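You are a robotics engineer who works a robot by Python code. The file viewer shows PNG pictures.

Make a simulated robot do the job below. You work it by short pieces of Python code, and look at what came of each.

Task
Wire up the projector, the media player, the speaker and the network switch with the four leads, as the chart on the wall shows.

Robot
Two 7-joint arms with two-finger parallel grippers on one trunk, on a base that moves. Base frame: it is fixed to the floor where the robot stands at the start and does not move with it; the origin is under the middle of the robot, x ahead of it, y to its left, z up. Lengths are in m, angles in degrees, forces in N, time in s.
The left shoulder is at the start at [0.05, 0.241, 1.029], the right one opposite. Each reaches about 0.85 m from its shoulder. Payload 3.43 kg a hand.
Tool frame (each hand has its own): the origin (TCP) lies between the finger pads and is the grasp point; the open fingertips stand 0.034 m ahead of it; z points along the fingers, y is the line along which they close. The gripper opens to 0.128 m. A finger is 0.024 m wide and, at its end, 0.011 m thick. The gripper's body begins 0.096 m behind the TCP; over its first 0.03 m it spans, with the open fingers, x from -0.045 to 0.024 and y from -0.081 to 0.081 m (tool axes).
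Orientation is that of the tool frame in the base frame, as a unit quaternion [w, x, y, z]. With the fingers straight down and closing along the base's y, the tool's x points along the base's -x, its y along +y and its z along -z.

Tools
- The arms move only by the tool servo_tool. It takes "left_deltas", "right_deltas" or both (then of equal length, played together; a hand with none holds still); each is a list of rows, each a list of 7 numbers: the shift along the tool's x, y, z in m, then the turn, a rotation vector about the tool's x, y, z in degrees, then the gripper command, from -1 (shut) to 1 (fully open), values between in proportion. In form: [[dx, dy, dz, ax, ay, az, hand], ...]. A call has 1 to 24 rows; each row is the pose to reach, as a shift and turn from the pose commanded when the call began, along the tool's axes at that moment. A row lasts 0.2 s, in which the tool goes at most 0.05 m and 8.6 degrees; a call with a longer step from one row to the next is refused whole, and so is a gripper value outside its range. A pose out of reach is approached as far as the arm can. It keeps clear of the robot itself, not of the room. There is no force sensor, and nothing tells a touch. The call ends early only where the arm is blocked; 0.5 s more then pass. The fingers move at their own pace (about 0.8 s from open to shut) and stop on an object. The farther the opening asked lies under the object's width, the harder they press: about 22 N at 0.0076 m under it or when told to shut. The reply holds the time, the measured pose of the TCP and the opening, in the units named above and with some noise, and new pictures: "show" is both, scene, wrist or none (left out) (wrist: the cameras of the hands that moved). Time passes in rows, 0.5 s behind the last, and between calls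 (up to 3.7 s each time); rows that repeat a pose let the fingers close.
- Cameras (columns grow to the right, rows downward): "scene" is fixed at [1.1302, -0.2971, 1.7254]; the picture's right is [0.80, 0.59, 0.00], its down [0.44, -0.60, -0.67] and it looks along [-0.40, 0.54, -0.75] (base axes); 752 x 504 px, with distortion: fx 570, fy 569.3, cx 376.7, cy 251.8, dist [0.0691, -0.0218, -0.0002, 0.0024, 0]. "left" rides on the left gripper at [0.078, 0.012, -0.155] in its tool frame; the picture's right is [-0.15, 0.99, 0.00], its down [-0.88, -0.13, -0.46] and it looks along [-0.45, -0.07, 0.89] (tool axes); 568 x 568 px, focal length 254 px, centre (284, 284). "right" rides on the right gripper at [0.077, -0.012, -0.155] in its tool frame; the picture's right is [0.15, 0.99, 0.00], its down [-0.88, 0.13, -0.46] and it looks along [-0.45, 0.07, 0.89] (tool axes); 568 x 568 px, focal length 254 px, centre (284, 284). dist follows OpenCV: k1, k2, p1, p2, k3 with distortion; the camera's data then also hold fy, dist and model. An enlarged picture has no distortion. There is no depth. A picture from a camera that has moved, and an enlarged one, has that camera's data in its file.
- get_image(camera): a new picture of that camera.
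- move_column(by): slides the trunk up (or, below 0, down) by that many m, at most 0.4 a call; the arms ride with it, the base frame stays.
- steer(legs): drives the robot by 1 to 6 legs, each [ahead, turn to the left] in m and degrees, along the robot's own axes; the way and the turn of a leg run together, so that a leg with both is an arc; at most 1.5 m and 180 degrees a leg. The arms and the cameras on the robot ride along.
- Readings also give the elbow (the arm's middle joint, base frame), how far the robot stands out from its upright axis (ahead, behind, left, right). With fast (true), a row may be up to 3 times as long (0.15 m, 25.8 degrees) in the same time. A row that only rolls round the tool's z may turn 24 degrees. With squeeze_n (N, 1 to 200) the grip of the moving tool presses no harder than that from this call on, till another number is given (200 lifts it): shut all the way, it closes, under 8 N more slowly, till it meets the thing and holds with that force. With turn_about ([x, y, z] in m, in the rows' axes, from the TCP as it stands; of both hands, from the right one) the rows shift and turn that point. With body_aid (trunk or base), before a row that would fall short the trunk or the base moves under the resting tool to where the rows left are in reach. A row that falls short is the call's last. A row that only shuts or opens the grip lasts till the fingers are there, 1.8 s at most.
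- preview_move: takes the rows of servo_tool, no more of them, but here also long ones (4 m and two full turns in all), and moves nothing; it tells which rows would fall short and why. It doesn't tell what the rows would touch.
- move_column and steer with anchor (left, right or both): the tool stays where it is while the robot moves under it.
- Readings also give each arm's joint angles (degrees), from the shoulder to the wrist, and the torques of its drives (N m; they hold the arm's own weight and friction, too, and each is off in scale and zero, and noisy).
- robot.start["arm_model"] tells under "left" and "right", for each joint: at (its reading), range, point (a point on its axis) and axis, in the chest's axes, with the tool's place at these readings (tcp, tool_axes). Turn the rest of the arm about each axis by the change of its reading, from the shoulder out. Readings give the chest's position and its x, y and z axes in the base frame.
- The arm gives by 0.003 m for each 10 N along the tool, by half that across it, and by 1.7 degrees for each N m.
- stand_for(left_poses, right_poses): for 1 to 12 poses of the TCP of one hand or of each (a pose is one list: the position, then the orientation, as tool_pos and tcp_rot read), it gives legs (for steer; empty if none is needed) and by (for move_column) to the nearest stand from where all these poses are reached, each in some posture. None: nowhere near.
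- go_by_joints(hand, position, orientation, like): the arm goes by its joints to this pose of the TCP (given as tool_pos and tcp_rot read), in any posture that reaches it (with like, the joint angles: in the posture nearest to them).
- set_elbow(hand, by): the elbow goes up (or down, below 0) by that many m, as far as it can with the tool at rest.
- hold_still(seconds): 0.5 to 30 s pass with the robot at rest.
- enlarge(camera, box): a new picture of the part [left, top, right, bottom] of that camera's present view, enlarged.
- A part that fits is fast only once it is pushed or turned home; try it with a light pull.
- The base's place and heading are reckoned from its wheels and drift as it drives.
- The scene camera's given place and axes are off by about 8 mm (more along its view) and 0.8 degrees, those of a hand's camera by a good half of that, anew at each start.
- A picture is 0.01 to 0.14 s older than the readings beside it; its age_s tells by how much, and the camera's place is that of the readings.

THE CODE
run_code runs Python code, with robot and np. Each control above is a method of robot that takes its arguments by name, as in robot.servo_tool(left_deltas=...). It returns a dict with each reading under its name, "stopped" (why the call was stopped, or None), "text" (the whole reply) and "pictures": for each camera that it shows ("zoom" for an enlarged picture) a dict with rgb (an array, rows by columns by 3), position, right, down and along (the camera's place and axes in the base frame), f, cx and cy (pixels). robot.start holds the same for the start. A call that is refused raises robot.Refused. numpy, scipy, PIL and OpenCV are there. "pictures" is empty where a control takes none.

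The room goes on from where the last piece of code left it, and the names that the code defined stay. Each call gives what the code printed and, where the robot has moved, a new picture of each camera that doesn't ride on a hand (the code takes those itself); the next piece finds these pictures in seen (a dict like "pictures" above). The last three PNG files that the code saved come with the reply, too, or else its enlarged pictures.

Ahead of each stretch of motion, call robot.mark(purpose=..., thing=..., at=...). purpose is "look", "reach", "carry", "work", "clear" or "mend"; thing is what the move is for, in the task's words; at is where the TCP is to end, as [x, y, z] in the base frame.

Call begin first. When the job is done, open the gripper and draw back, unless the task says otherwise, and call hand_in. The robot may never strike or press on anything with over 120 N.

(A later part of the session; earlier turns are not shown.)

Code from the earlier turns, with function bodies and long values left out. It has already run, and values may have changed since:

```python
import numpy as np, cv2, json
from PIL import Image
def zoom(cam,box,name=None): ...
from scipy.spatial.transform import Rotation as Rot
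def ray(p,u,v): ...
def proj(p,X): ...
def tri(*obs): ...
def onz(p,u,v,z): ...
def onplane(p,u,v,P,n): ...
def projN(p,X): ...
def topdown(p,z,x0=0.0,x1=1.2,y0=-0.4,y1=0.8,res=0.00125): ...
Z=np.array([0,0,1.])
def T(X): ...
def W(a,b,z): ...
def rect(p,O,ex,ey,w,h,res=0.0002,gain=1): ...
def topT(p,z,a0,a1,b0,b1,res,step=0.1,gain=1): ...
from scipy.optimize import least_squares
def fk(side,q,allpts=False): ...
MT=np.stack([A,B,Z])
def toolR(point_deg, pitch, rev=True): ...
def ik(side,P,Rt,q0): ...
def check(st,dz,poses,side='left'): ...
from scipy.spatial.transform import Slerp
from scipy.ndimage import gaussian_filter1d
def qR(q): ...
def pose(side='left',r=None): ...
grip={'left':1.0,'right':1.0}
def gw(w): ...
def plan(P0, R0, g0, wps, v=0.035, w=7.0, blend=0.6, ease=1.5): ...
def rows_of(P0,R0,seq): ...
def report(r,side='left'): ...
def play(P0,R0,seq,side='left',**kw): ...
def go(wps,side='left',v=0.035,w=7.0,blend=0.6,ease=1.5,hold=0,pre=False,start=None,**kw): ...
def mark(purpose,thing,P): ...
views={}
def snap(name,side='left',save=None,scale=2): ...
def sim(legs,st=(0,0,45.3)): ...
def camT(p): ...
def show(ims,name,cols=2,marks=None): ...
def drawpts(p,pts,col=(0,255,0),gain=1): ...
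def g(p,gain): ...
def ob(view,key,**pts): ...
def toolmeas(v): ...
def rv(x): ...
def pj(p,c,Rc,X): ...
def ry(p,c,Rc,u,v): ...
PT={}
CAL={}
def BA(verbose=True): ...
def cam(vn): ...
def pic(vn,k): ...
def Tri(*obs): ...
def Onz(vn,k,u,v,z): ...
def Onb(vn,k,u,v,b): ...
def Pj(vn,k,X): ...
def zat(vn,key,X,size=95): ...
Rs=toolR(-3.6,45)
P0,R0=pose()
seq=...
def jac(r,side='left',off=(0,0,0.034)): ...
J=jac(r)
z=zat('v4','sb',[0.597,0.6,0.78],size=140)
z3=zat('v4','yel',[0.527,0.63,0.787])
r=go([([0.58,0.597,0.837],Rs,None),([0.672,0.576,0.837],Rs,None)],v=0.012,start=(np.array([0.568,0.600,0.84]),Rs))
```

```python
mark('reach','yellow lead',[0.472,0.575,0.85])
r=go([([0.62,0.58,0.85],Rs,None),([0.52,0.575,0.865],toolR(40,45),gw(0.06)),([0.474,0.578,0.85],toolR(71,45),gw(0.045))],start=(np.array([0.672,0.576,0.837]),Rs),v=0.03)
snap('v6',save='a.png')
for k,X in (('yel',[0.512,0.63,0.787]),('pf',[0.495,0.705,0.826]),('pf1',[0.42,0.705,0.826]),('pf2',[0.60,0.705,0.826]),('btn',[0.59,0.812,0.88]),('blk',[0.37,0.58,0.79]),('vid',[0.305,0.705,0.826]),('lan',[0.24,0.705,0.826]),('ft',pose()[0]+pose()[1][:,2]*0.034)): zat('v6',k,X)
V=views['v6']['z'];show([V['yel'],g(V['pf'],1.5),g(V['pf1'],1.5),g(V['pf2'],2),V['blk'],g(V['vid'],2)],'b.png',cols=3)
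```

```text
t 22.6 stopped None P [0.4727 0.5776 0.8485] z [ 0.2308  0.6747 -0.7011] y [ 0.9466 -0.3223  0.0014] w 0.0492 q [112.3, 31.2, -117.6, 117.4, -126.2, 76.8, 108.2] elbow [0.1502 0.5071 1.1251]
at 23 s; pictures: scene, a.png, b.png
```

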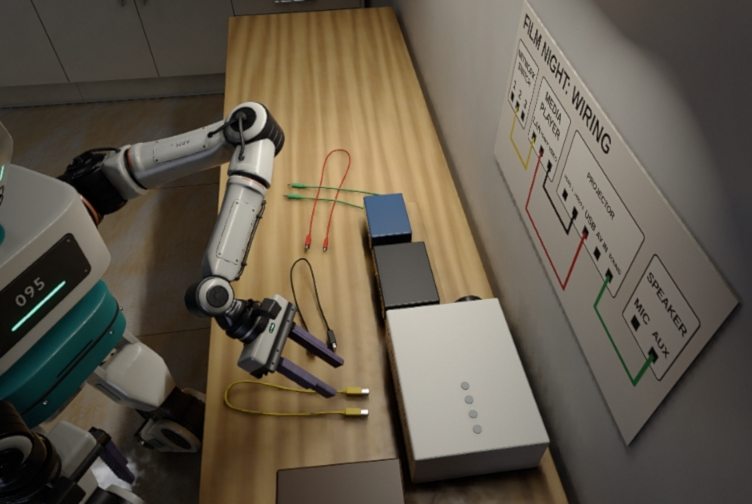

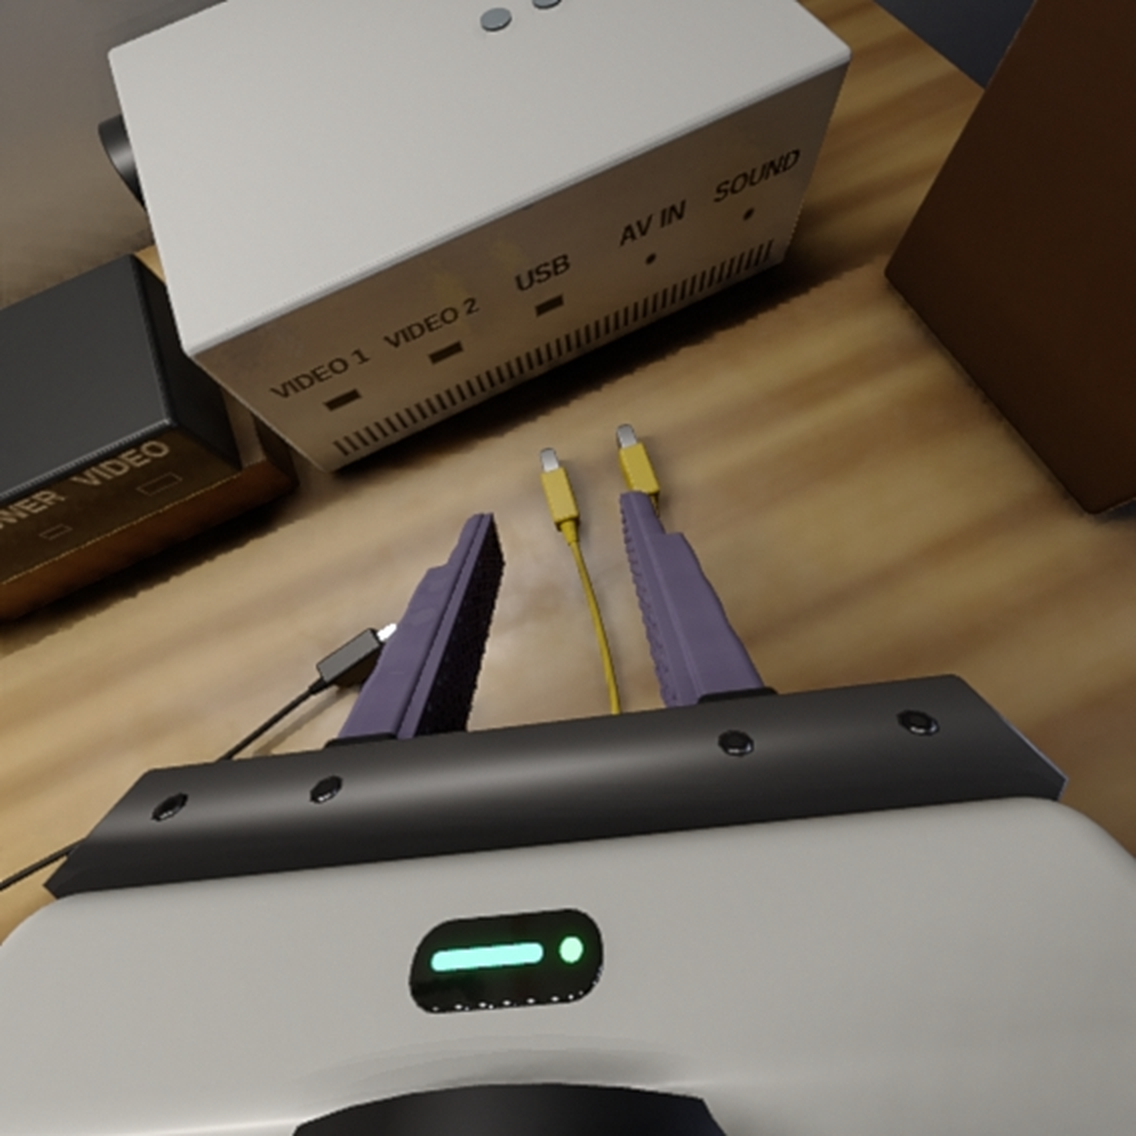

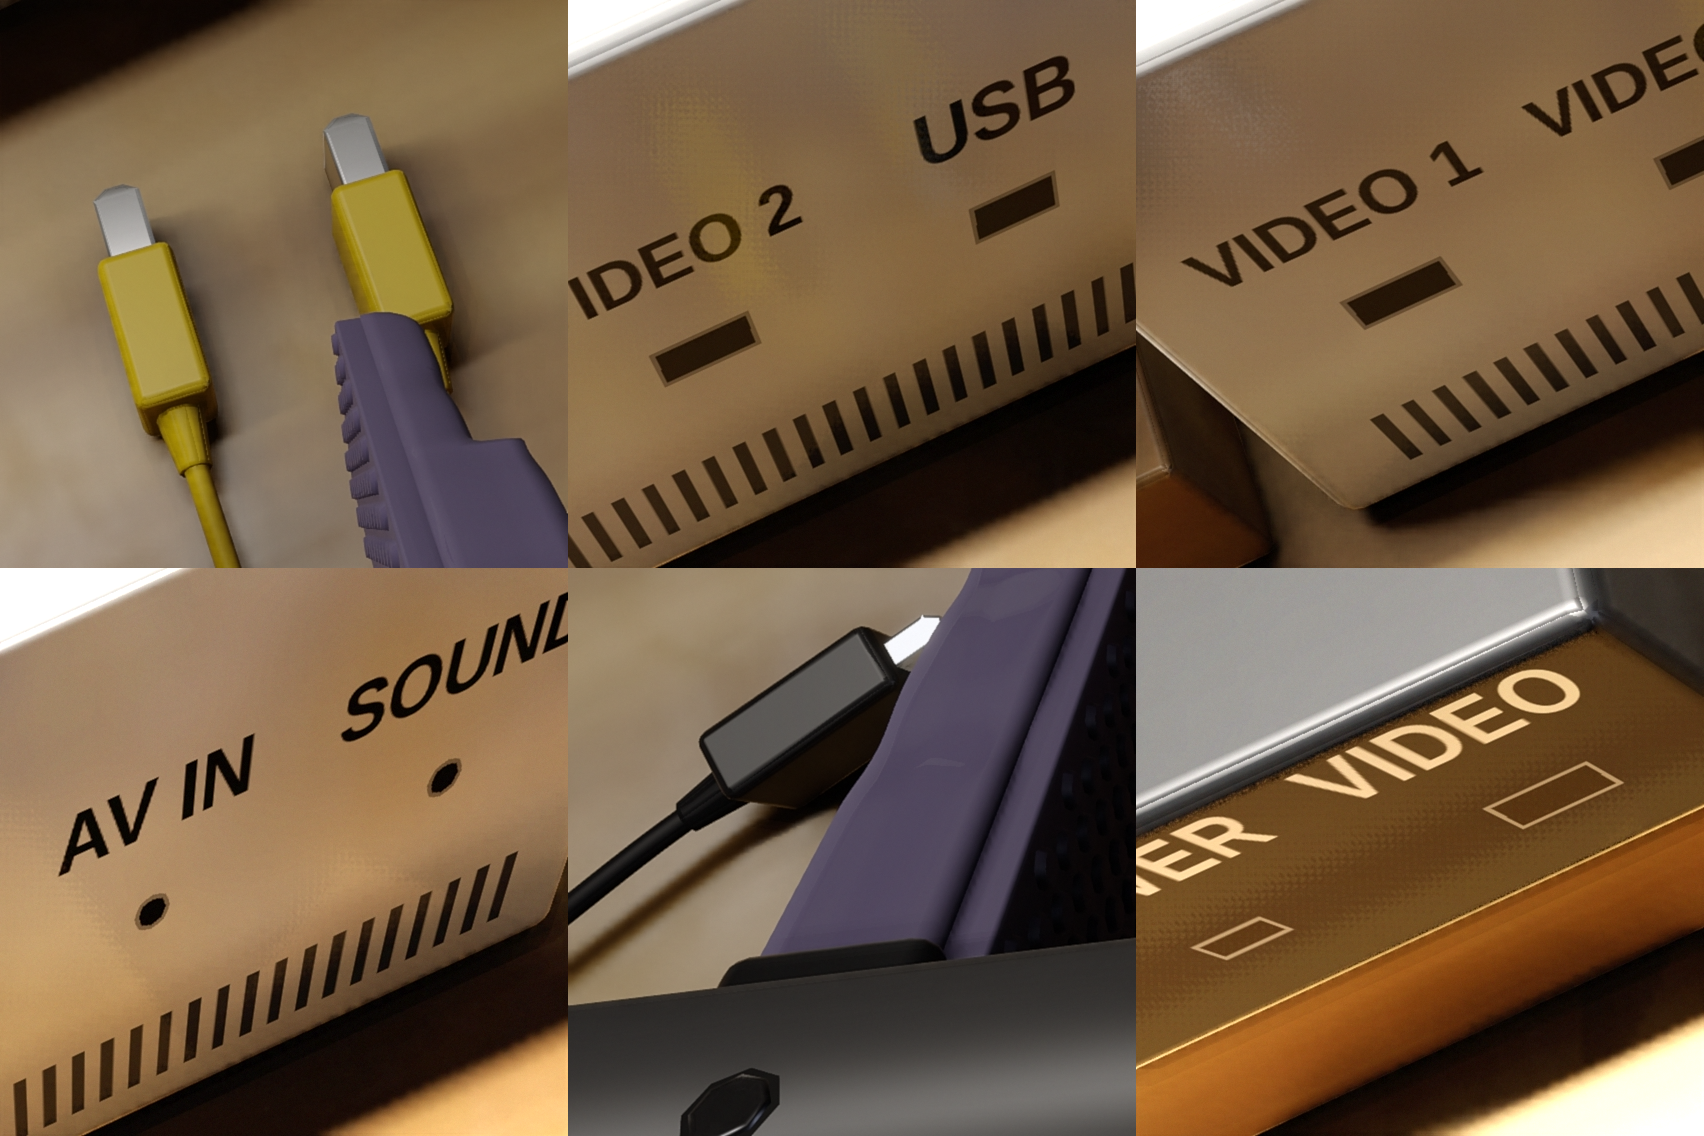

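```python
ob('v6','yel',yL=(197,468));ob('v6','pf',V2=(137.5,349),USB=(446.5,207.5));ob('v6','pf1',V1=(265,293));ob('v6','pf2',AV=(152,343.5),SND=(444.5,209.5))
ob('v6','blk',k2=(117,248));ob('v6','vid',POW=(106,370),VID=(417,227));ob('v4','yel',yR=(487,261))
BA()
views['sc']['z']['yel']=zoom('scene',[300,360,425,444],'b.png')
show([V['btn'],g(V['lan'],2),V['ft']],'a.png',cols=3)
```

```text
cost 18.076709203775636 94 
cam [ 0.0016  0.0029 -0.0007 -0.0032  0.0014  0.0059] +- [0.0006 0.0003 0.001  0.0014 0.0012 0.0015] 
scene [-0.0111  0.0112 -0.0009 -0.004   0.0069  0.0045] drift [-0.0014 -0.0082  0.0152] fing [-0.016   0.0096 -0.0001]
AV [0.5756 0.704  0.8287] [0.0006 0.0005 0.0011]
B1 [0.5527 0.8098 0.8807] [0.0008 0.0008 0.0012]
B2 [0.5778 0.8097 0.8806] [0.0008 0.0008 0.0012]
B3 [0.6027 0.8097 0.8806] [0.0009 0.0008 0.0012]
B4 [0.6278 0.8098 0.8805] [0.0009 0.0008 0.0012]
LAN [0.2268 0.7033 0.8296] [0.0008 0.0008 0.0013]
POW [0.2772 0.7043 0.828 ] [0.0006 0.0005 0.0011]
S1 [0.0672 0.7033 0.8288] [0.0007 0.0008 0.0012]
SND [0.6277 0.7042 0.8287] [0.001  0.0007 0.0013]
TC [0.8425 0.366  0.7789] [0.0028 0.0013 0.002 ]
USB [0.5226 0.704  0.8288] [0.0005 0.0005 0.0011]
V1 [0.4175 0.704  0.8286] [0.0005 0.0005 0.0011]
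V2 [0.4696 0.704  0.8286] [0.0005 0.0005 0.001 ]
VID [0.3275 0.704  0.8284] [0.0005 0.0005 0.001 ]
g1 [-0.045   0.5685  0.7866] [0.0008 0.0009 0.0012]
g1t [-0.0603  0.5183  0.7872] [0.0008 0.0009 0.0013]
g2 [-0.084   0.5806  0.7865] [0.0008 0.0009 0.0013]
g2t [-0.0985  0.5302  0.787 ] [0.0008 0.0009 0.0013]
k1 [0.3553 0.5565 0.7922] [0.0006 0.0004 0.0011]
k2 [0.3483 0.5959 0.7924] [0.0005 0.0004 0.001 ]
rA [0.0826 0.5755 0.7898] [0.0007 0.0006 0.0011]
rC [0.0956 0.6137 0.7877] [0.0006 0.0006 0.0011]
yL [0.4854 0.6075 0.7881] [0.0004 0.0004 0.0011]
yR [0.5251 0.6012 0.7883] [0.0005 0.0003 0.0012]
v0 [-0.0001 -0.0004 -0.     -0.0005 -0.0002  0.0008]
v1 [ 0.0001  0.0004  0.0001  0.0019 -0.0002  0.0003]
v2 [-0.     -0.0002 -0.0001 -0.0005  0.0002 -0.0005]
v3 [-0.0001 -0.0001 -0.0002 -0.0006 -0.      0.0001]
v4 [-0.0002  0.0001 -0.      0.0001  0.0001 -0.    ]
v6 [ 0.0003  0.0001  0.0002  0.0002 -0.0001 -0.0004]
at 23 s; pictures: b.png, a.png
```

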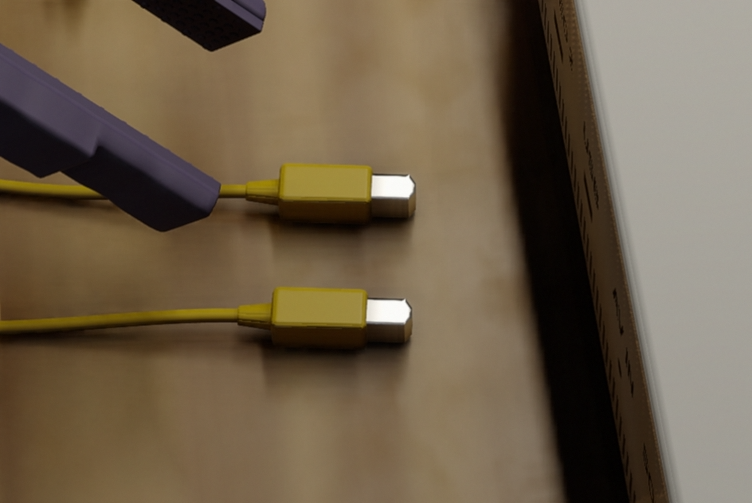

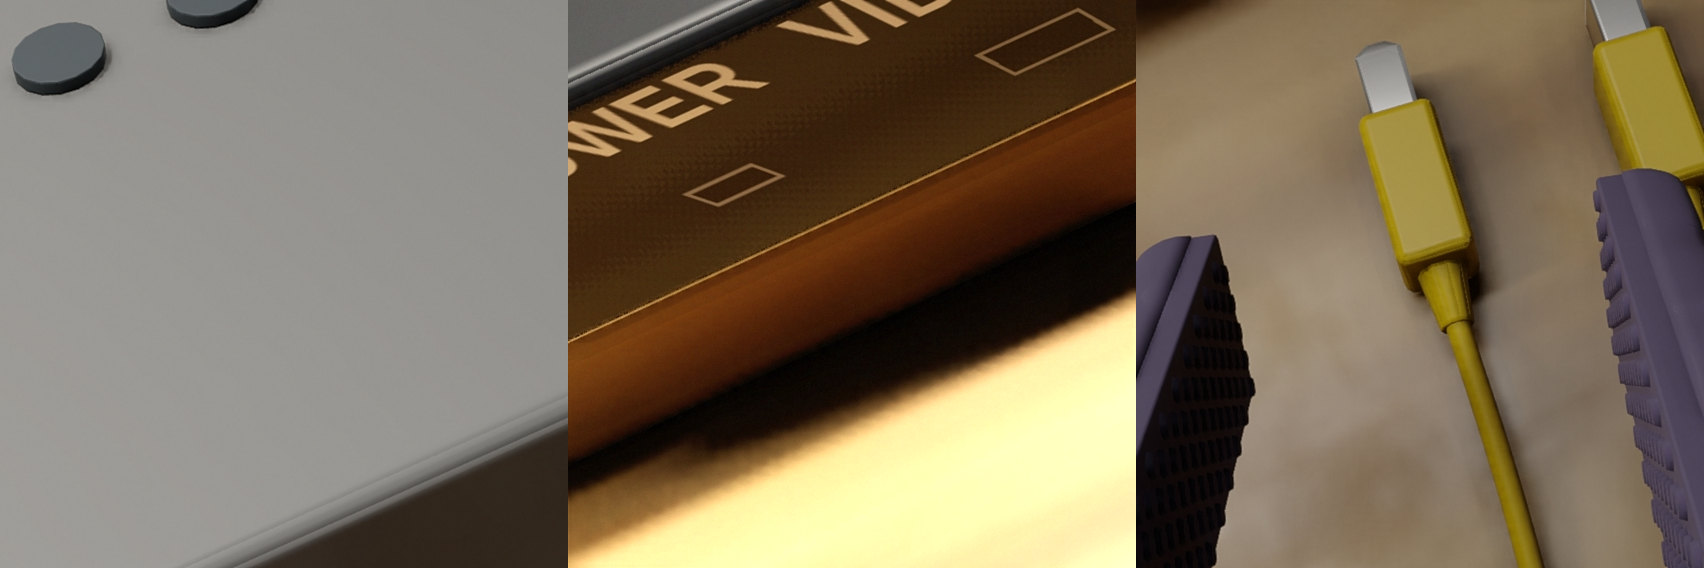

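```python
from scipy.ndimage import map_coordinates
import itertools
_oct=np.array([(i,j,k) for i in range(4) for j in range(4) for k in range(4) if i+j+k==3],float);_oct/=np.linalg.norm(_oct,axis=1)[:,None]
_sg=np.array(list(itertools.product((-1,1),repeat=3)),float)
_th=np.linspace(0,2*np.pi,24,endpoint=False)
def ring(x,r): return np.stack([np.full(24,x),r*np.cos(_th),r*np.sin(_th)],1)
def parts(d):
    d={k:v/1000 for k,v in d.items()}
    boot=np.vstack([ring(-d['L'],d['b0']),ring(-d['L']-d['bl'],d['b1'])])
    if 'R' in d:
        return [np.vstack([ring(0,d['R']),ring(-d['L'],d['R'])]),np.vstack([ring(0,d['r']),ring(d['l']-d['c'],d['r']),ring(d['l'],d['r']-d['d'])]),boot]
    h=np.array([d['L'],d['W'],d['T']])/2-d['rr']
    body=(_sg[:,None]*(h+_oct*d['rr'])[None]).reshape(-1,3)-[d['L']/2,0,0]
    sec=lambda x,w,t:[[x,sy*(w/2-e1),sz*(t/2-e2)] for sy in(-1,1) for sz in(-1,1) for e1,e2 in((0.0003,0),(0,0.0003))]
    met=np.array(sec(0,d['w'],d['t'])+sec(d['l']-d['c'],d['w'],d['t'])+sec(d['l'],d['w']-2*d['d'],d['t']-2*d['d']))
    return [body,met,boot]
def plugR(yaw,pitch,roll): return Rot.from_euler('ZYX',[yaw,-pitch,roll],degrees=True).as_matrix()
def eul(Rm): e=Rot.from_matrix(Rm).as_euler('ZYX',degrees=True);return np.array([e[0],-e[1],e[2]])
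def finger_hulls(vn,k):
    if views[vn]['side']!='left': return []
    w=views[vn]['r']['left_grip_width']/2;p=pic(vn,k);out=[]
    for s in(-1,1):
        for pts in ([[x,s*(w+y),z] for x in(-0.0125,0.0125) for y in(-0.0003,0.012) for z in(0.0345,-0.09)],[[x,s*(w+y),z] for x in(-0.013,0.013) for y in(0,0.02) for z in(0.005,-0.09)]):
            out.append(cv2.convexHull(pj(p,CAL['c'],CAL['Rc'],np.array(pts)).astype(np.float32)))
    out.append(cv2.convexHull(pj(p,CAL['c'],CAL['Rc'],np.array([[x,y,z] for x in(-0.03,0.021) for y in(-0.075,0.075) for z in(-0.095,-0.11)])).astype(np.float32)))
    return out
def outline(vn,k,pp,P,Rm,step=4,use=(0,1,2)):
    p=pic(vn,k);uv=[pj(p,*cam(vn),x@Rm.T+P) for x in pp];H=[cv2.convexHull(u.astype(np.float32),returnPoints=False)[:,0] for u in uv]
    polys=[u[h].astype(np.float32) for u,h in zip(uv,H)];occ=finger_hulls(vn,k);S=[]
    front=(cam(vn)[0]-P)@Rm[:,0]>0;rear=(cam(vn)[0]-P)@Rm[:,0]<pp[0][:,0].min()
    for i in use:
        u,h=uv[i],H[i];cen=u.mean(0);acc=0
        for a,b in zip(h,np.roll(h,-1)):
            e=u[b]-u[a];ln=np.linalg.norm(e)
            if ln<1e-6: continue
            n=np.array([e[1],-e[0]])/ln;n*=np.sign(n@(u[a]-cen))
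            for s in np.arange(acc,ln,step):
                t=s/ln;q=u[a]+t*e;qq=(float(q[0]),float(q[1]))
                if not(8<q[0]<p['rgb'].shape[1]-8 and 8<q[1]<p['rgb'].shape[0]-8): continue
                bl=[j for j in range(3) if j!=i and not(i==0 and j==1 and not front) and not(i==1 and j==0 and front)]
                if any(cv2.pointPolygonTest(polys[j],qq,True)>-2 for j in bl) or any(cv2.pointPolygonTest(o,qq,True)>-3 for o in occ): continue
                S.append((i,a,b,t,q,n))
            acc=(acc-ln)%step
    return S
def edges(p,S,rad):
    if '_f' not in p: p['_f']=cv2.GaussianBlur(np.sqrt(p['rgb'].astype(np.float32)+4)*16,(0,0),0.8)
    q=np.array([s[4] for s in S]);n=np.array([s[5] for s in S]);ts=np.arange(-rad-1,rad+1.01,0.25);tg=np.stack([-n[:,1],n[:,0]],1)
    pr=0
    for o in(-1.5,0,1.5):
        X=q[:,None]+n[:,None]*ts[None,:,None]+o*tg[:,None]-0.5
        pr=pr+np.stack([map_coordinates(p['_f'][...,c],[X[...,1],X[...,0]],order=1,mode='nearest') for c in range(3)],-1)/3
    d=pr[:,8:]-pr[:,:-8];lum=d.mean(-1,keepdims=True);G=np.linalg.norm(lum*0.6+(d-lum)*2,axis=-1);t2=ts[4:-4]
    j=np.argmax(G*np.exp(-0.5*(t2/rad/0.9)**2),1);return q+n*t2[j][:,None],n,np.clip(G[np.arange(len(j)),j]/25,0,1)
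def fitplug(dims,P,Rm,vks,free=(),prior=None,rads=(12,8,5,3,3),use=(0,1,2),verbose=True):
    dims=dict(dims);P=np.array(P,float);d0=dict(dims)
    for rad in rads:
        pp=parts(dims);data=[]
        for vn,k in vks:
            S=outline(vn,k,pp,P,Rm,use=use)
            if S: data.append((pic(vn,k),cam(vn),S,*edges(pic(vn,k),S,rad)))
        def un(x): return {**dims,**{k:dims[k]+1000*v for k,v in zip(free,x[6:])}},P+x[:3],rv(x[3:6]*30)@Rm
        def f(x):
            d,P2,R2=un(x);pp=parts(d);r=[]
            for p,c,S,q,n,w in data:
                X=np.array([pp[i][a]*(1-t)+pp[i][b]*t for i,a,b,t,_,_ in S]);e=((pj(p,*c,X@R2.T+P2)-q)*n).sum(1)*w;r.append(np.sign(e)*np.sqrt(2*np.log1p(e*e/2))*0.6)
            r.append(x[:6]*50);r.append([(d[k]-d0[k])/1.0 for k in free])
            if prior: r.append(prior(P2,R2,d))
            return np.concatenate(r)
        s=least_squares(f,np.zeros(6+len(free)),x_scale=1e-3,max_nfev=25);dims,P,Rm=un(s.x)
    sd=np.sqrt(np.diag(np.linalg.inv(s.jac.T@s.jac)))
    if verbose: print('P',P,'eul',np.round(eul(Rm),1),'sd',np.round(sd[:3]*1000,2),np.round(np.degrees(sd[3:6]*30),1),'rms %.2f'%np.sqrt(np.mean(s.fun**2)),{k:round(dims[k],2) for k in free})
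    return dims,P,Rm
def overlay(vn,k,dims,P,Rm,gain=1.3,crop=150,scale=2):
    p=pic(vn,k);S=outline(vn,k,parts(dims),P,Rm,step=3);im=cv2.resize(g(p,gain),None,fx=scale,fy=scale,interpolation=cv2.INTER_CUBIC)
    for s in S: cv2.circle(im,tuple(int(x) for x in s[4]*scale),1,(0,255,255),-1)
    c=Pj(vn,k,P-Rm[:,0]*0.012)*scale;M=np.float32([[1,0,crop*scale-c[0]],[0,1,crop*scale-c[1]]])
    return cv2.warpAffine(im,M,(2*crop*scale,2*crop*scale))
DIM={'Y':dict(L=28,W=15.5,T=13,rr=1.2,l=14,w=11.7,t=8,c=2,d=1.8,bl=10,b0=3.4,b1=2.4)}
def from_boot(pt,yaw,d): Rm=plugR(yaw,0,90);return PT[pt]+Rm[:,0]*(d['L']+d['bl'])/1000,Rm
P,Rm=from_boot('yL',71,DIM['Y']);vk=[('v3','yel'),('v6','yel'),('sc','yel'),('v2','blk')]
dY,PyL,RyL=fitplug(DIM['Y'],P,Rm,vk,free=('L','W','T','l','w','t','c','d','b0','b1','bl'))
show([overlay(*x,dY,PyL,RyL) for x in vk],'a.png')
```

```text
P [0.4937 0.6442 0.7873] eul [76.8 -0.7 90.8] sd [0.08 0.07 0.12] [0.3 0.5 0.2] rms 0.48 {'L': np.float64(26.68), 'W': np.float64(14.48), 'T': np.float64(14.18), 'l': np.float64(13.31), 'w': np.float64(12.38), 't': np.float64(3.78), 'c': np.float64(1.95), 'd': np.float64(2.19), 'b0': np.float64(3.94), 'b1': np.float64(2.78), 'bl': np.float64(10.7)}
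at 23 s; pictures: a.png
```

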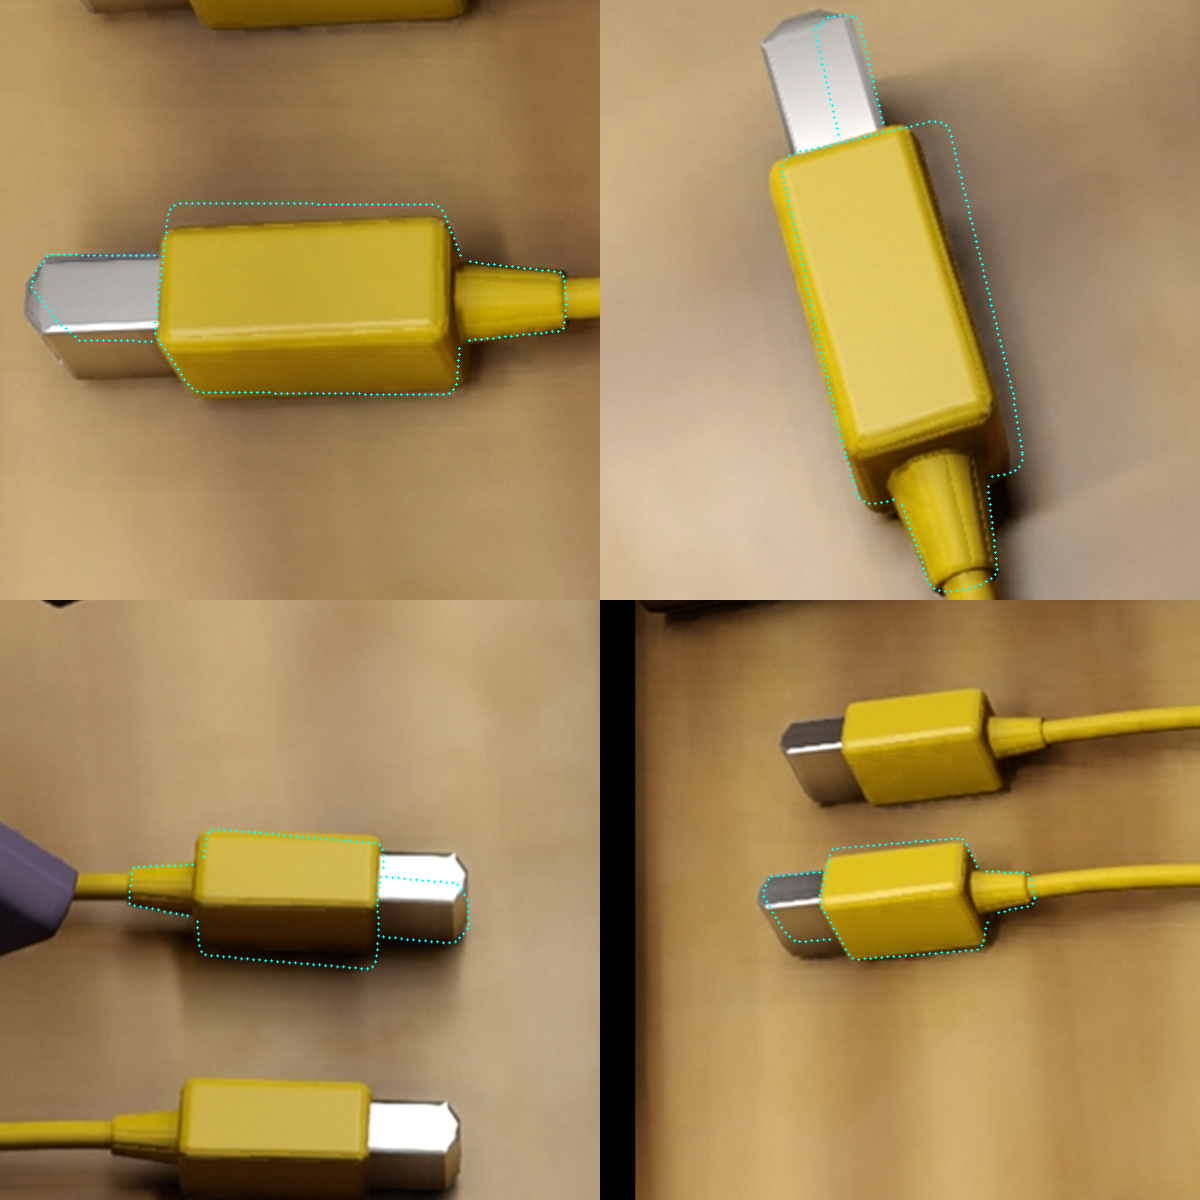

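```python
X,e=Tri(('v6','yel',117,196),('v3','yel',161,399),('sc','yel',409,185));print(X,e)
yaw=np.degrees(np.arctan2(*(X-PT['yL'])[[1,0]]));print(yaw)
P,Rm=from_boot('yL',yaw,DIM['Y'])
_,P,Rm=fitplug(DIM['Y'],P,Rm,vk,rads=(6,4))
dY,PyL,RyL=fitplug(DIM['Y'],P,Rm,vk,free=('L','W','T','l','w','t','c','d','b0','b1','bl'),rads=(5,4,3,3,2))
show([overlay(*x,dY,PyL,RyL) for x in vk],'a.png')
```

```text
[0.4937 0.6556 0.7938] [0.0003, 0.0002, 0.0002]
80.22698862086587
P [0.4921 0.6444 0.7873] eul [79.8 -0.3 88.6] sd [0.03 0.05 0.09] [0.3 0.3 0.1] rms 0.59 {}
P [0.4919 0.6445 0.7877] eul [79.7 -0.5 89.6] sd [0.04 0.06 0.09] [0.3 0.3 0.1] rms 0.25 {'L': np.float64(27.38), 'W': np.float64(14.27), 'T': np.float64(12.62), 'l': np.float64(13.26), 'w': np.float64(13.34), 't': np.float64(7.57), 'c': np.float64(2.08), 'd': np.float64(1.58), 'b0': np.float64(3.86), 'b1': np.float64(2.76), 'bl': np.float64(10.06)}
at 23 s; pictures: a.png
```

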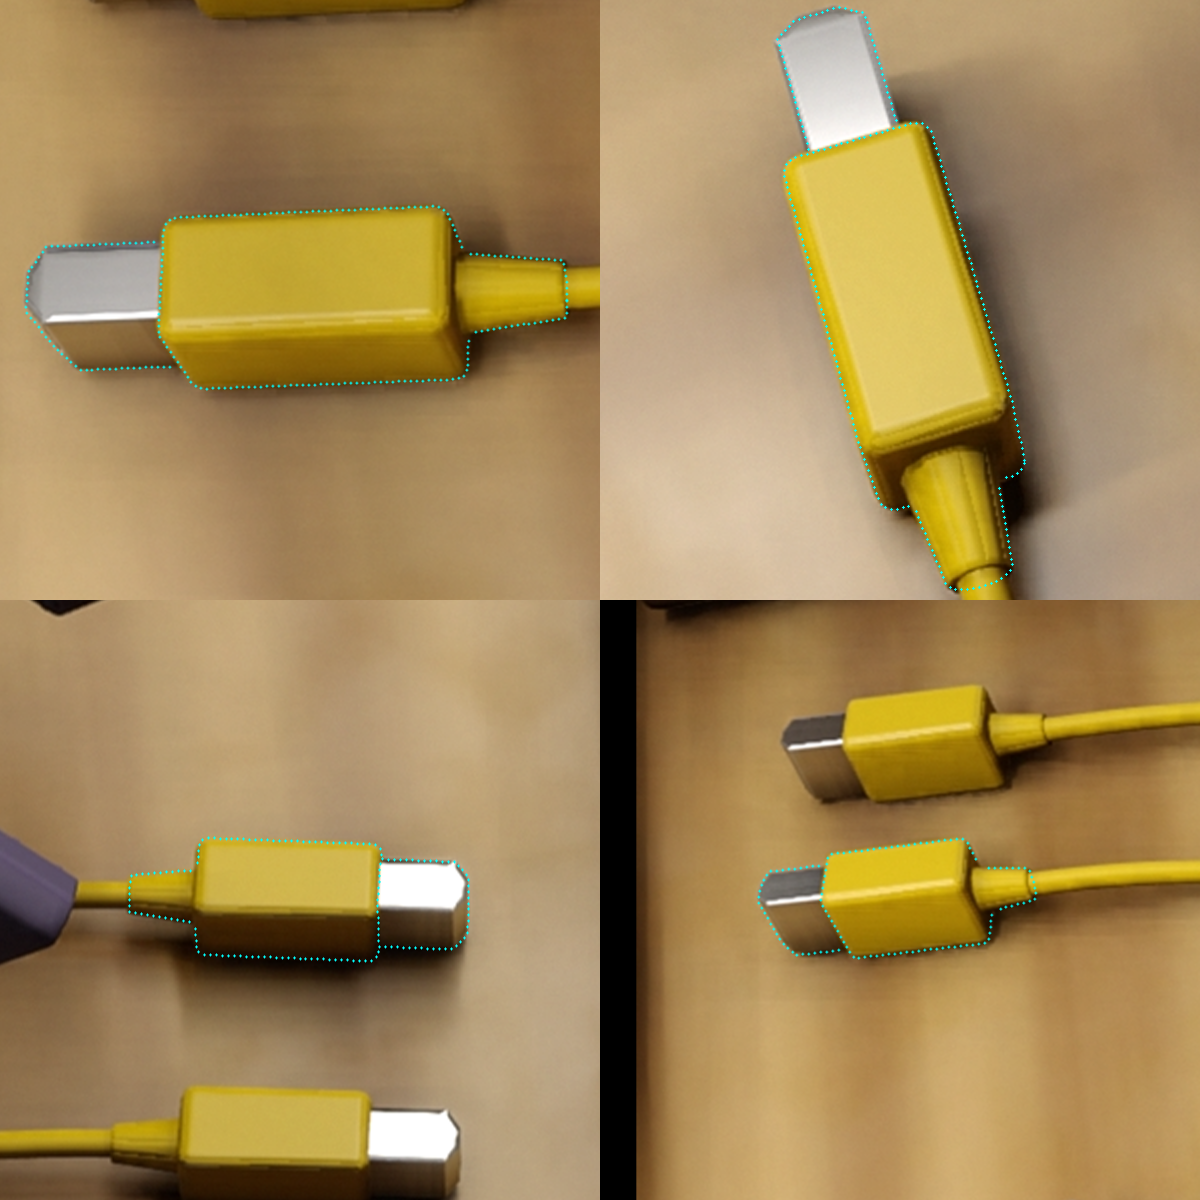

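```python
ZT=0.7805
def plan(P0,R0,g0,wps,v=0.035,w=7.0,blend=0.6,ease=1.5):
    # wps: (P,R,g[,v]); the grip order g is given in one step as its stretch begins
    Ps=[np.array(P0)];Rs=[R0];gs=[g0];s=[0]
    for x in wps:
        P,Rm,g_=x[:3];vv=x[3] if len(x)>3 else v
        Ps.append(np.array(P if P is not None else Ps[-1],float));Rs.append(Rm if Rm is not None else Rs[-1]);gs.append(g_ if g_ is not None else gs[-1])
        s.append(s[-1]+max(np.linalg.norm(Ps[-1]-Ps[-2])/vv,np.degrees(Rot.from_matrix(Rs[-1]@Rs[-2].T).magnitude())/w,1e-3))
    s=np.array(s);N=400;ss=np.linspace(0,s[-1],N)
    P=np.stack([np.interp(ss,s,np.array(Ps)[:,k]) for k in range(3)],1)
    Q=Slerp(s,Rot.from_matrix(np.array(Rs)))(np.clip(ss,0,s[-1])).as_quat()
    for i in range(1,N):
        if Q[i]@Q[i-1]<0:Q[i]*=-1
    if len(wps)>1 and blend>0:
        sg=min(blend/s[-1]*N,N/8)
        def sm(X):
            Y=np.vstack([2*X[0]-X[:0:-1],X,2*X[-1]-X[-2::-1]]);return gaussian_filter1d(Y,sg,axis=0)[N-1:2*N-1]
        P=sm(P);Q=sm(Q)
    n=max(1,int(np.ceil(s[-1]+ease)));t=(np.arange(n)+0.5)
    vel=np.minimum(1,np.minimum(t,n-t)/max(ease,1e-6));u=np.cumsum(vel)/vel.sum()*(N-1)
    ix=np.arange(N);I=lambda X:np.stack([np.interp(u,ix,X[:,k]) for k in range(X.shape[1])],1)
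    G=[gs[int(np.clip(np.searchsorted(s,x/(N-1)*s[-1]-1e-9),1,len(s)-1))] for x in u]
    return list(zip(I(P),Rot.from_quat(I(Q)).as_matrix(),G))
LOW=np.array([-0.012,0,0.034])
def tcp_for(Pp,yaw,back,lat,h,pitch=45):
    # TCP pose with the fingertips' low corner 'back' behind the plug body's front, 'lat' to its left, h above the table
    f=np.array([np.cos(np.radians(yaw)),np.sin(np.radians(yaw)),0]);l=np.cross(Z,f);Rt=toolR(yaw,pitch)
    X=np.array([Pp[0],Pp[1],ZT+h])-f*back+l*lat;return X-Rt@LOW,Rt
def tip_path(Pp,yaw,d,side,w,back=0.019,h0=None):
    # side=+1: tips to the plug's left (pushed by the right finger)
    t,H=d['T']/1000,d['W']/1000;h0=h0 or H*0.62;out=[]
    def at(s,h,v): P,Rt=tcp_for(Pp,yaw,back,side*(s+w/2),h);return (P,Rt,None,v)
    P,Rt,_,_=at(-t/2-0.004,h0,0);out.append((P-Rt[:,2]*0.016,Rt,gw(w),0.015));out.append((P,Rt,None,0.008));out.append(at(-t/2-0.0005,h0,0.003))
    crit=np.degrees(np.arctan2(t,H))
    for th in np.radians([15,30,crit+8,crit+22]):
        out.append(at(t/2-t*np.cos(th)+h0*np.sin(th),max(t*np.sin(th)+h0*np.cos(th),0),0.003))
    return out
DIM['Y']=dict(dY,w=12.3,W=14.5)
wp=tip_path(PyL,79.7,DIM['Y'],+1,0.034)
for x in wp: print(x[0])
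mark('work','yellow plug',wp[-1][0])
r=go(wp,start=CAL['tools']['v6'],blend=0.35,ease=1.0)
snap('v7');z=zat('v7','p',PyL-[0.008,0.01,0]);views['sc']['z']['yel2']=zoom('scene',[300,360,425,444],'b.png');show([z],'a.png',cols=1)
```

```text
[0.4771 0.6005 0.8333]
[0.4792 0.6117 0.822 ]
[0.4757 0.6123 0.822 ]
[0.4725 0.6129 0.825 ]
[0.4691 0.6135 0.8271]
[0.4643 0.6144 0.8285]
[0.4605 0.615  0.8284]
t 25.4 stopped None P [0.4606 0.6154 0.8279] z [ 0.1257  0.6938 -0.7091] y [ 0.9832 -0.1824 -0.0043] w 0.0341 q [109.1, 30.1, -119.1, 109.9, -126.0, 77.7, 110.3] elbow [0.1605 0.5098 1.109 ]
at 25 s; pictures: scene, b.png, a.png
```

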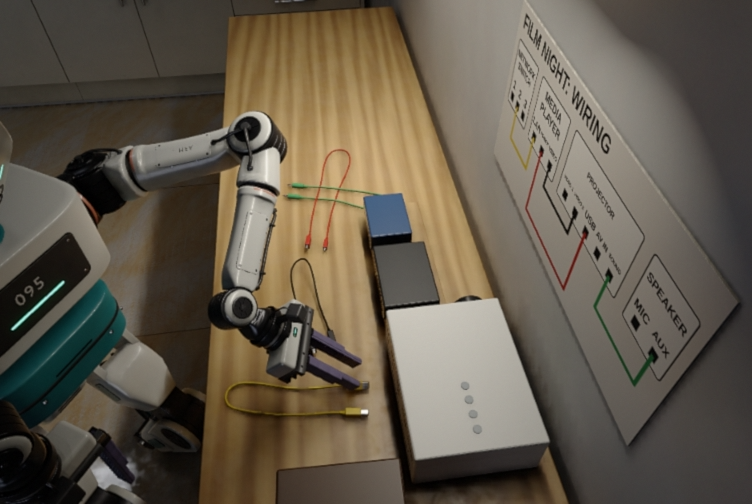

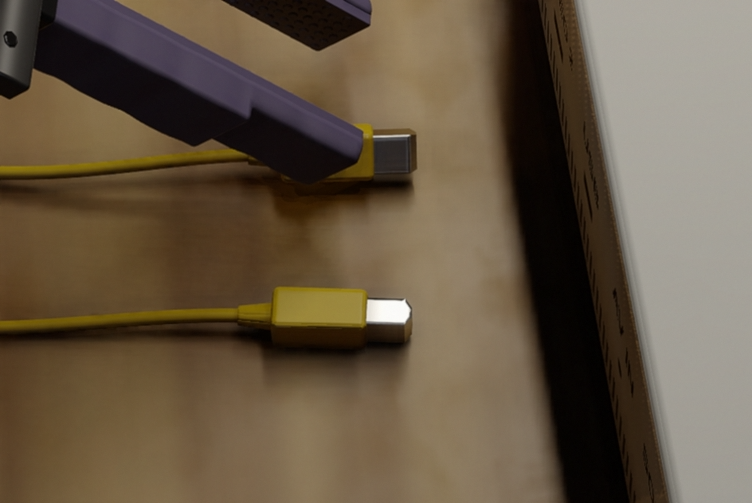

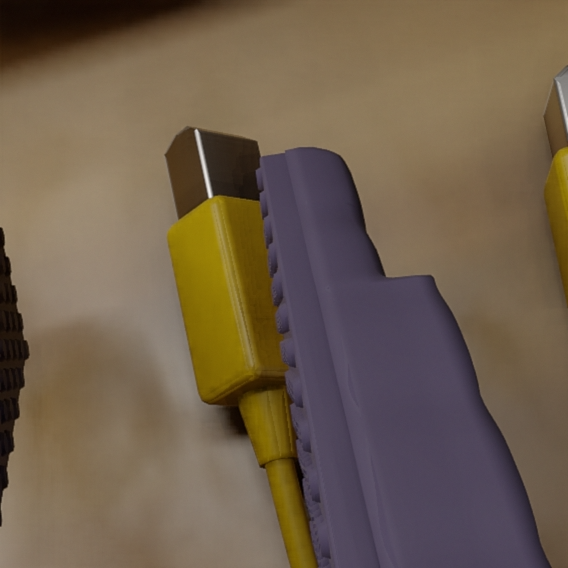

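```python
vk=[('v7','p')]
def onT(d):
    def pr(P,Rm,dd):
        b=parts(dd)[0]@Rm.T+P;return np.array([(b[:,2].min()-ZT)/0.0005,Rm[2,0]/0.02])
    return pr
best=None
for roll in (30,45,60):
    Rm=plugR(79.7,0,roll);P=PyL+[-0.009,0.0016,0.002]
    _,P,Rm=fitplug(DIM['Y'],P,Rm,vk,prior=onT(0),rads=(12,8,5,3,3))
show([overlay('v7','p',DIM['Y'],P,Rm,crop=200)],'a.png',cols=1)
Pt,Rt=toolmeas(views['v7']);print('low corner right pad',Pt+Rt@(LOW+[0,0.017,0]))
```

```text
P [0.4831 0.6477 0.7879] eul [80.3  0.1 10.9] sd [0.07 0.2  0.53] [0.9 1.5 0.1] rms 0.34 {}
P [0.4816 0.6448 0.7894] eul [82.4  0.7 72.6] sd [0.21 0.23 0.49] [1.  3.  0.4] rms 0.32 {}
P [0.481  0.6482 0.7883] eul [83.9  0.4 86.7] sd [0.12 0.21 0.58] [1.  1.5 0.3] rms 0.30 {}
low corner right pad [0.4799 0.6281 0.7955]
at 25 s; pictures: a.png
```

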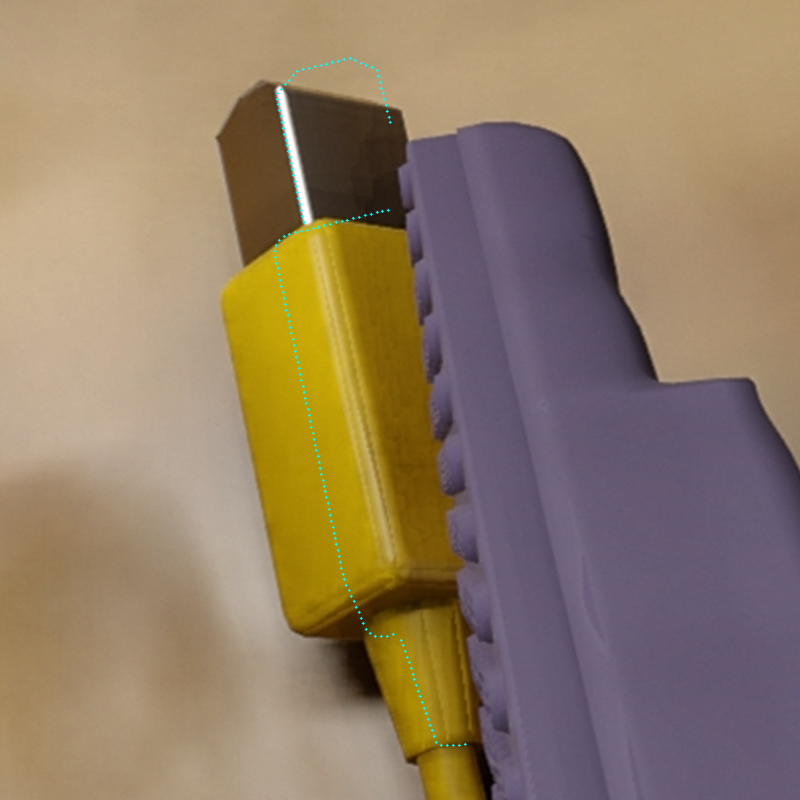

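```python
def clickfit(obs,P,Rm,prior=None):
    # obs: (view,key,model point in mm,(u,v))
    def f(x):
        P2,R2=P+x[:3],rv(x[3:]*30)@Rm
        r=[(Pj(vn,k,P2+R2@np.array(m)/1000)-uv)/1.5 for vn,k,m,uv in obs]+[x*100]
        if prior: r.append(prior(P2,R2))
        return np.concatenate(r)
    s=least_squares(f,np.zeros(6),x_scale=1e-3);return P+s.x[:3],rv(s.x[3:]*30)@Rm
d=DIM['Y'];xl=d['l']-d['c']
P,Rm=clickfit([('v7','p',(xl,d['w']/2,d['t']/2),(197,131)),('v7','p',(xl,d['w']/2,-d['t']/2),(165,154)),('v7','p',(xl,-d['w']/2,d['t']/2),(258,143)),('v7','p',(-d['L']-d['bl'],0,0),(280,462))],PyL,plugR(80,0,45),lambda P,R:onT(0)(P,R,d))
print(P,eul(Rm))
vk=[('v7','p')]
_,P,Rm=fitplug(d,P,Rm,vk,prior=onT(0),rads=(5,3,3))
show([overlay('v7','p',d,P,Rm,crop=200),overlay('sc','yel2',d,P,Rm,crop=200)],'a.png')
print('finger corner in plug frame',Rm.T@(Pt+Rt@(LOW+[0,0.017,0])-P))
```

```text
[0.4787 0.6473 0.7899] [83.8432  0.7585 45.1559]
P [0.4787 0.6474 0.7897] eul [83.8 -0.5 44.4] sd [0.04 0.19 0.4 ] [0.6 1.2 0.1] rms 0.39 {}
finger corner in plug frame [-0.0191  0.0016  0.0064]
at 25 s; pictures: a.png
```

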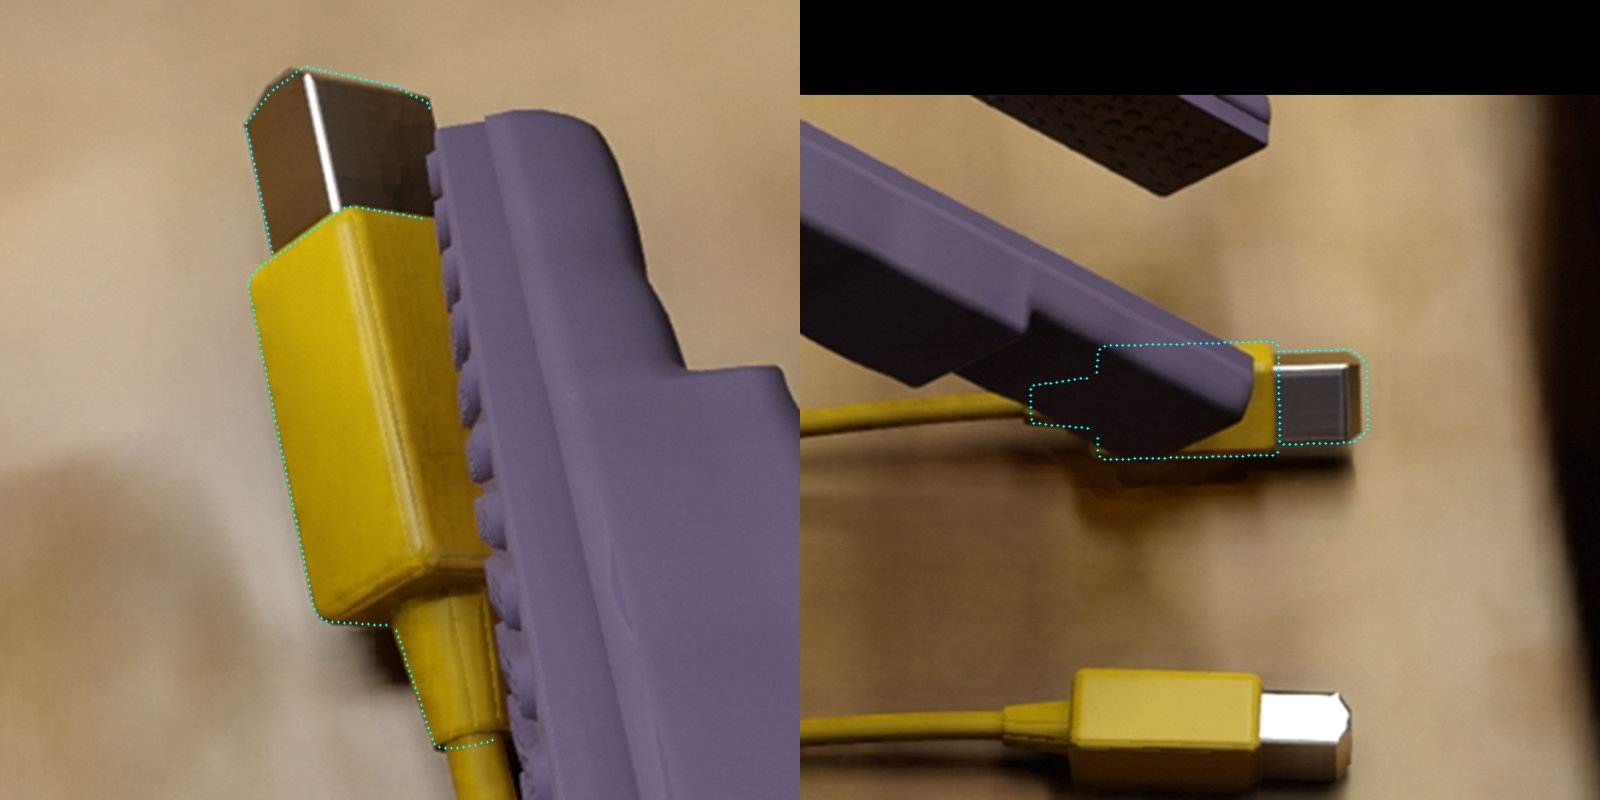

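```python
Pt,Rt=toolmeas(views['v7']);Rt=toolR(79.7,45);lft=-Rt[:,1]
wp=[(Pt+lft*0.002-Z*0.0008,Rt,None,0.003),(Pt+lft*0.0045-Z*0.001,Rt,None,0.003),(Pt+lft*0.0085-Z*0.0018,Rt,None,0.003),(Pt+lft*0.012-Z*0.003,Rt,None,0.003),
    (Pt+lft*0.0115+Z*0.003,toolR(82,45),None,0.003),(Pt+lft*0.002+Z*0.005,toolR(83,45),None,0.008)]
mark('work','yellow plug',wp[-1][0])
r=go(wp,start=(Pt,Rt),blend=0.3,ease=0.8)
snap('v8');z=zat('v8','p',PyL-[0.018,0.01,0]);views['sc']['z']['yel3']=zoom('scene',[215,345,405,472],'b.png');show([z],'a.png',cols=1)
```

```text
t 27.4 stopped None P [0.4601 0.6165 0.8343] z [ 0.0811  0.7005 -0.709 ] y [ 0.9926 -0.1209 -0.0059] w 0.0341 q [109.1, 29.0, -117.9, 108.5, -124.0, 80.5, 111.6] elbow [0.1682 0.5083 1.1113]
at 27 s; pictures: scene, b.png, a.png
```

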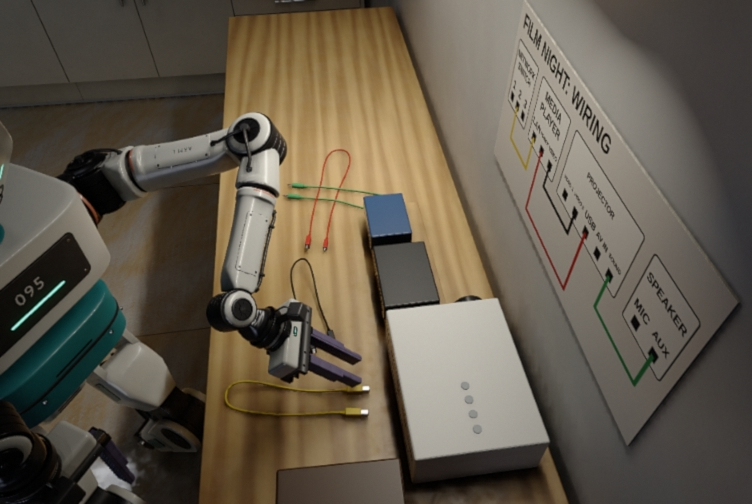

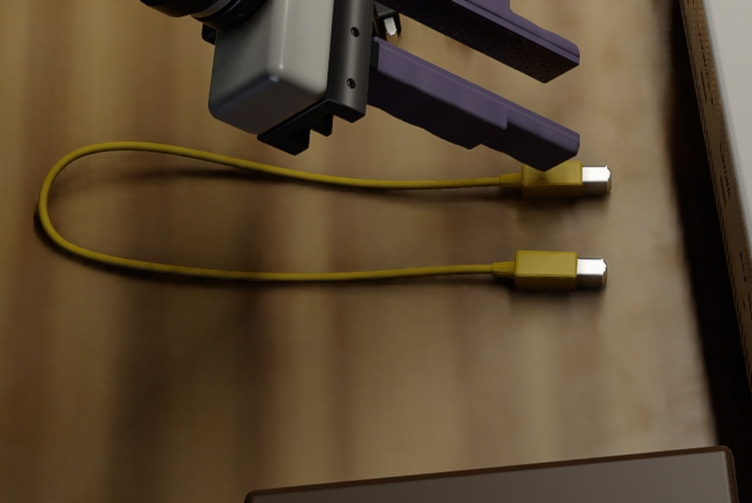

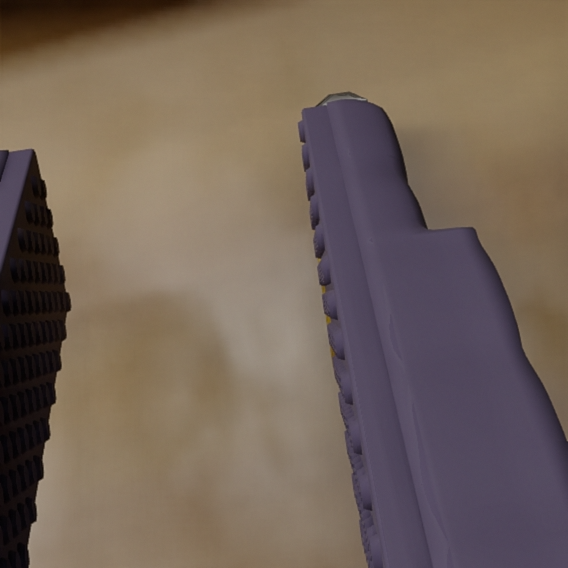

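```python
S=views['sc']['z'];S['yel4']=zoom('scene',[300,360,425,444])
a,b,c=[cv2.cvtColor(S[k]['rgb'],cv2.COLOR_RGB2GRAY).astype(np.float32) for k in('yel','yel2','yel4')]
for im in(b,c):
    for nm,sl in (('plug2',np.s_[275:360,230:425]),('proj',np.s_[300:480,560:700])):
        M=np.eye(2,3,dtype=np.float32);cc,M=cv2.findTransformECC(a[sl],im[sl],M,cv2.MOTION_EUCLIDEAN);print(nm,round(cc,4),M.ravel())
S['loop']=zoom('scene',[205,355,330,439])
show([g(S['loop'],1.5),g(S['yel4'],1.5)],'a.png')
show([g(views['v2']['z']['blk'],1.5),cv2.resize(views['v3']['full']['rgb'][180:320,340:480],(568,568),interpolation=cv2.INTER_CUBIC)],'b.png')
snapR=robot.get_image(camera='right')['pictures']['right'];Image.fromarray(snapR['rgb']).save('c.png')
```

```text
plug2 0.9744 [ 1.      0.0029 -0.1922 -0.0029  1.      0.5419]
proj 0.9995 [ 1.     -0.0017  0.2222  0.0017  1.     -0.0946]
plug2 0.9755 [ 1.      0.0021 -0.1748 -0.0021  1.      0.419 ]
proj 0.9994 [ 1.     -0.0019  0.2739  0.0019  1.     -0.1696]
at 27 s; pictures: a.png, b.png, c.png
```

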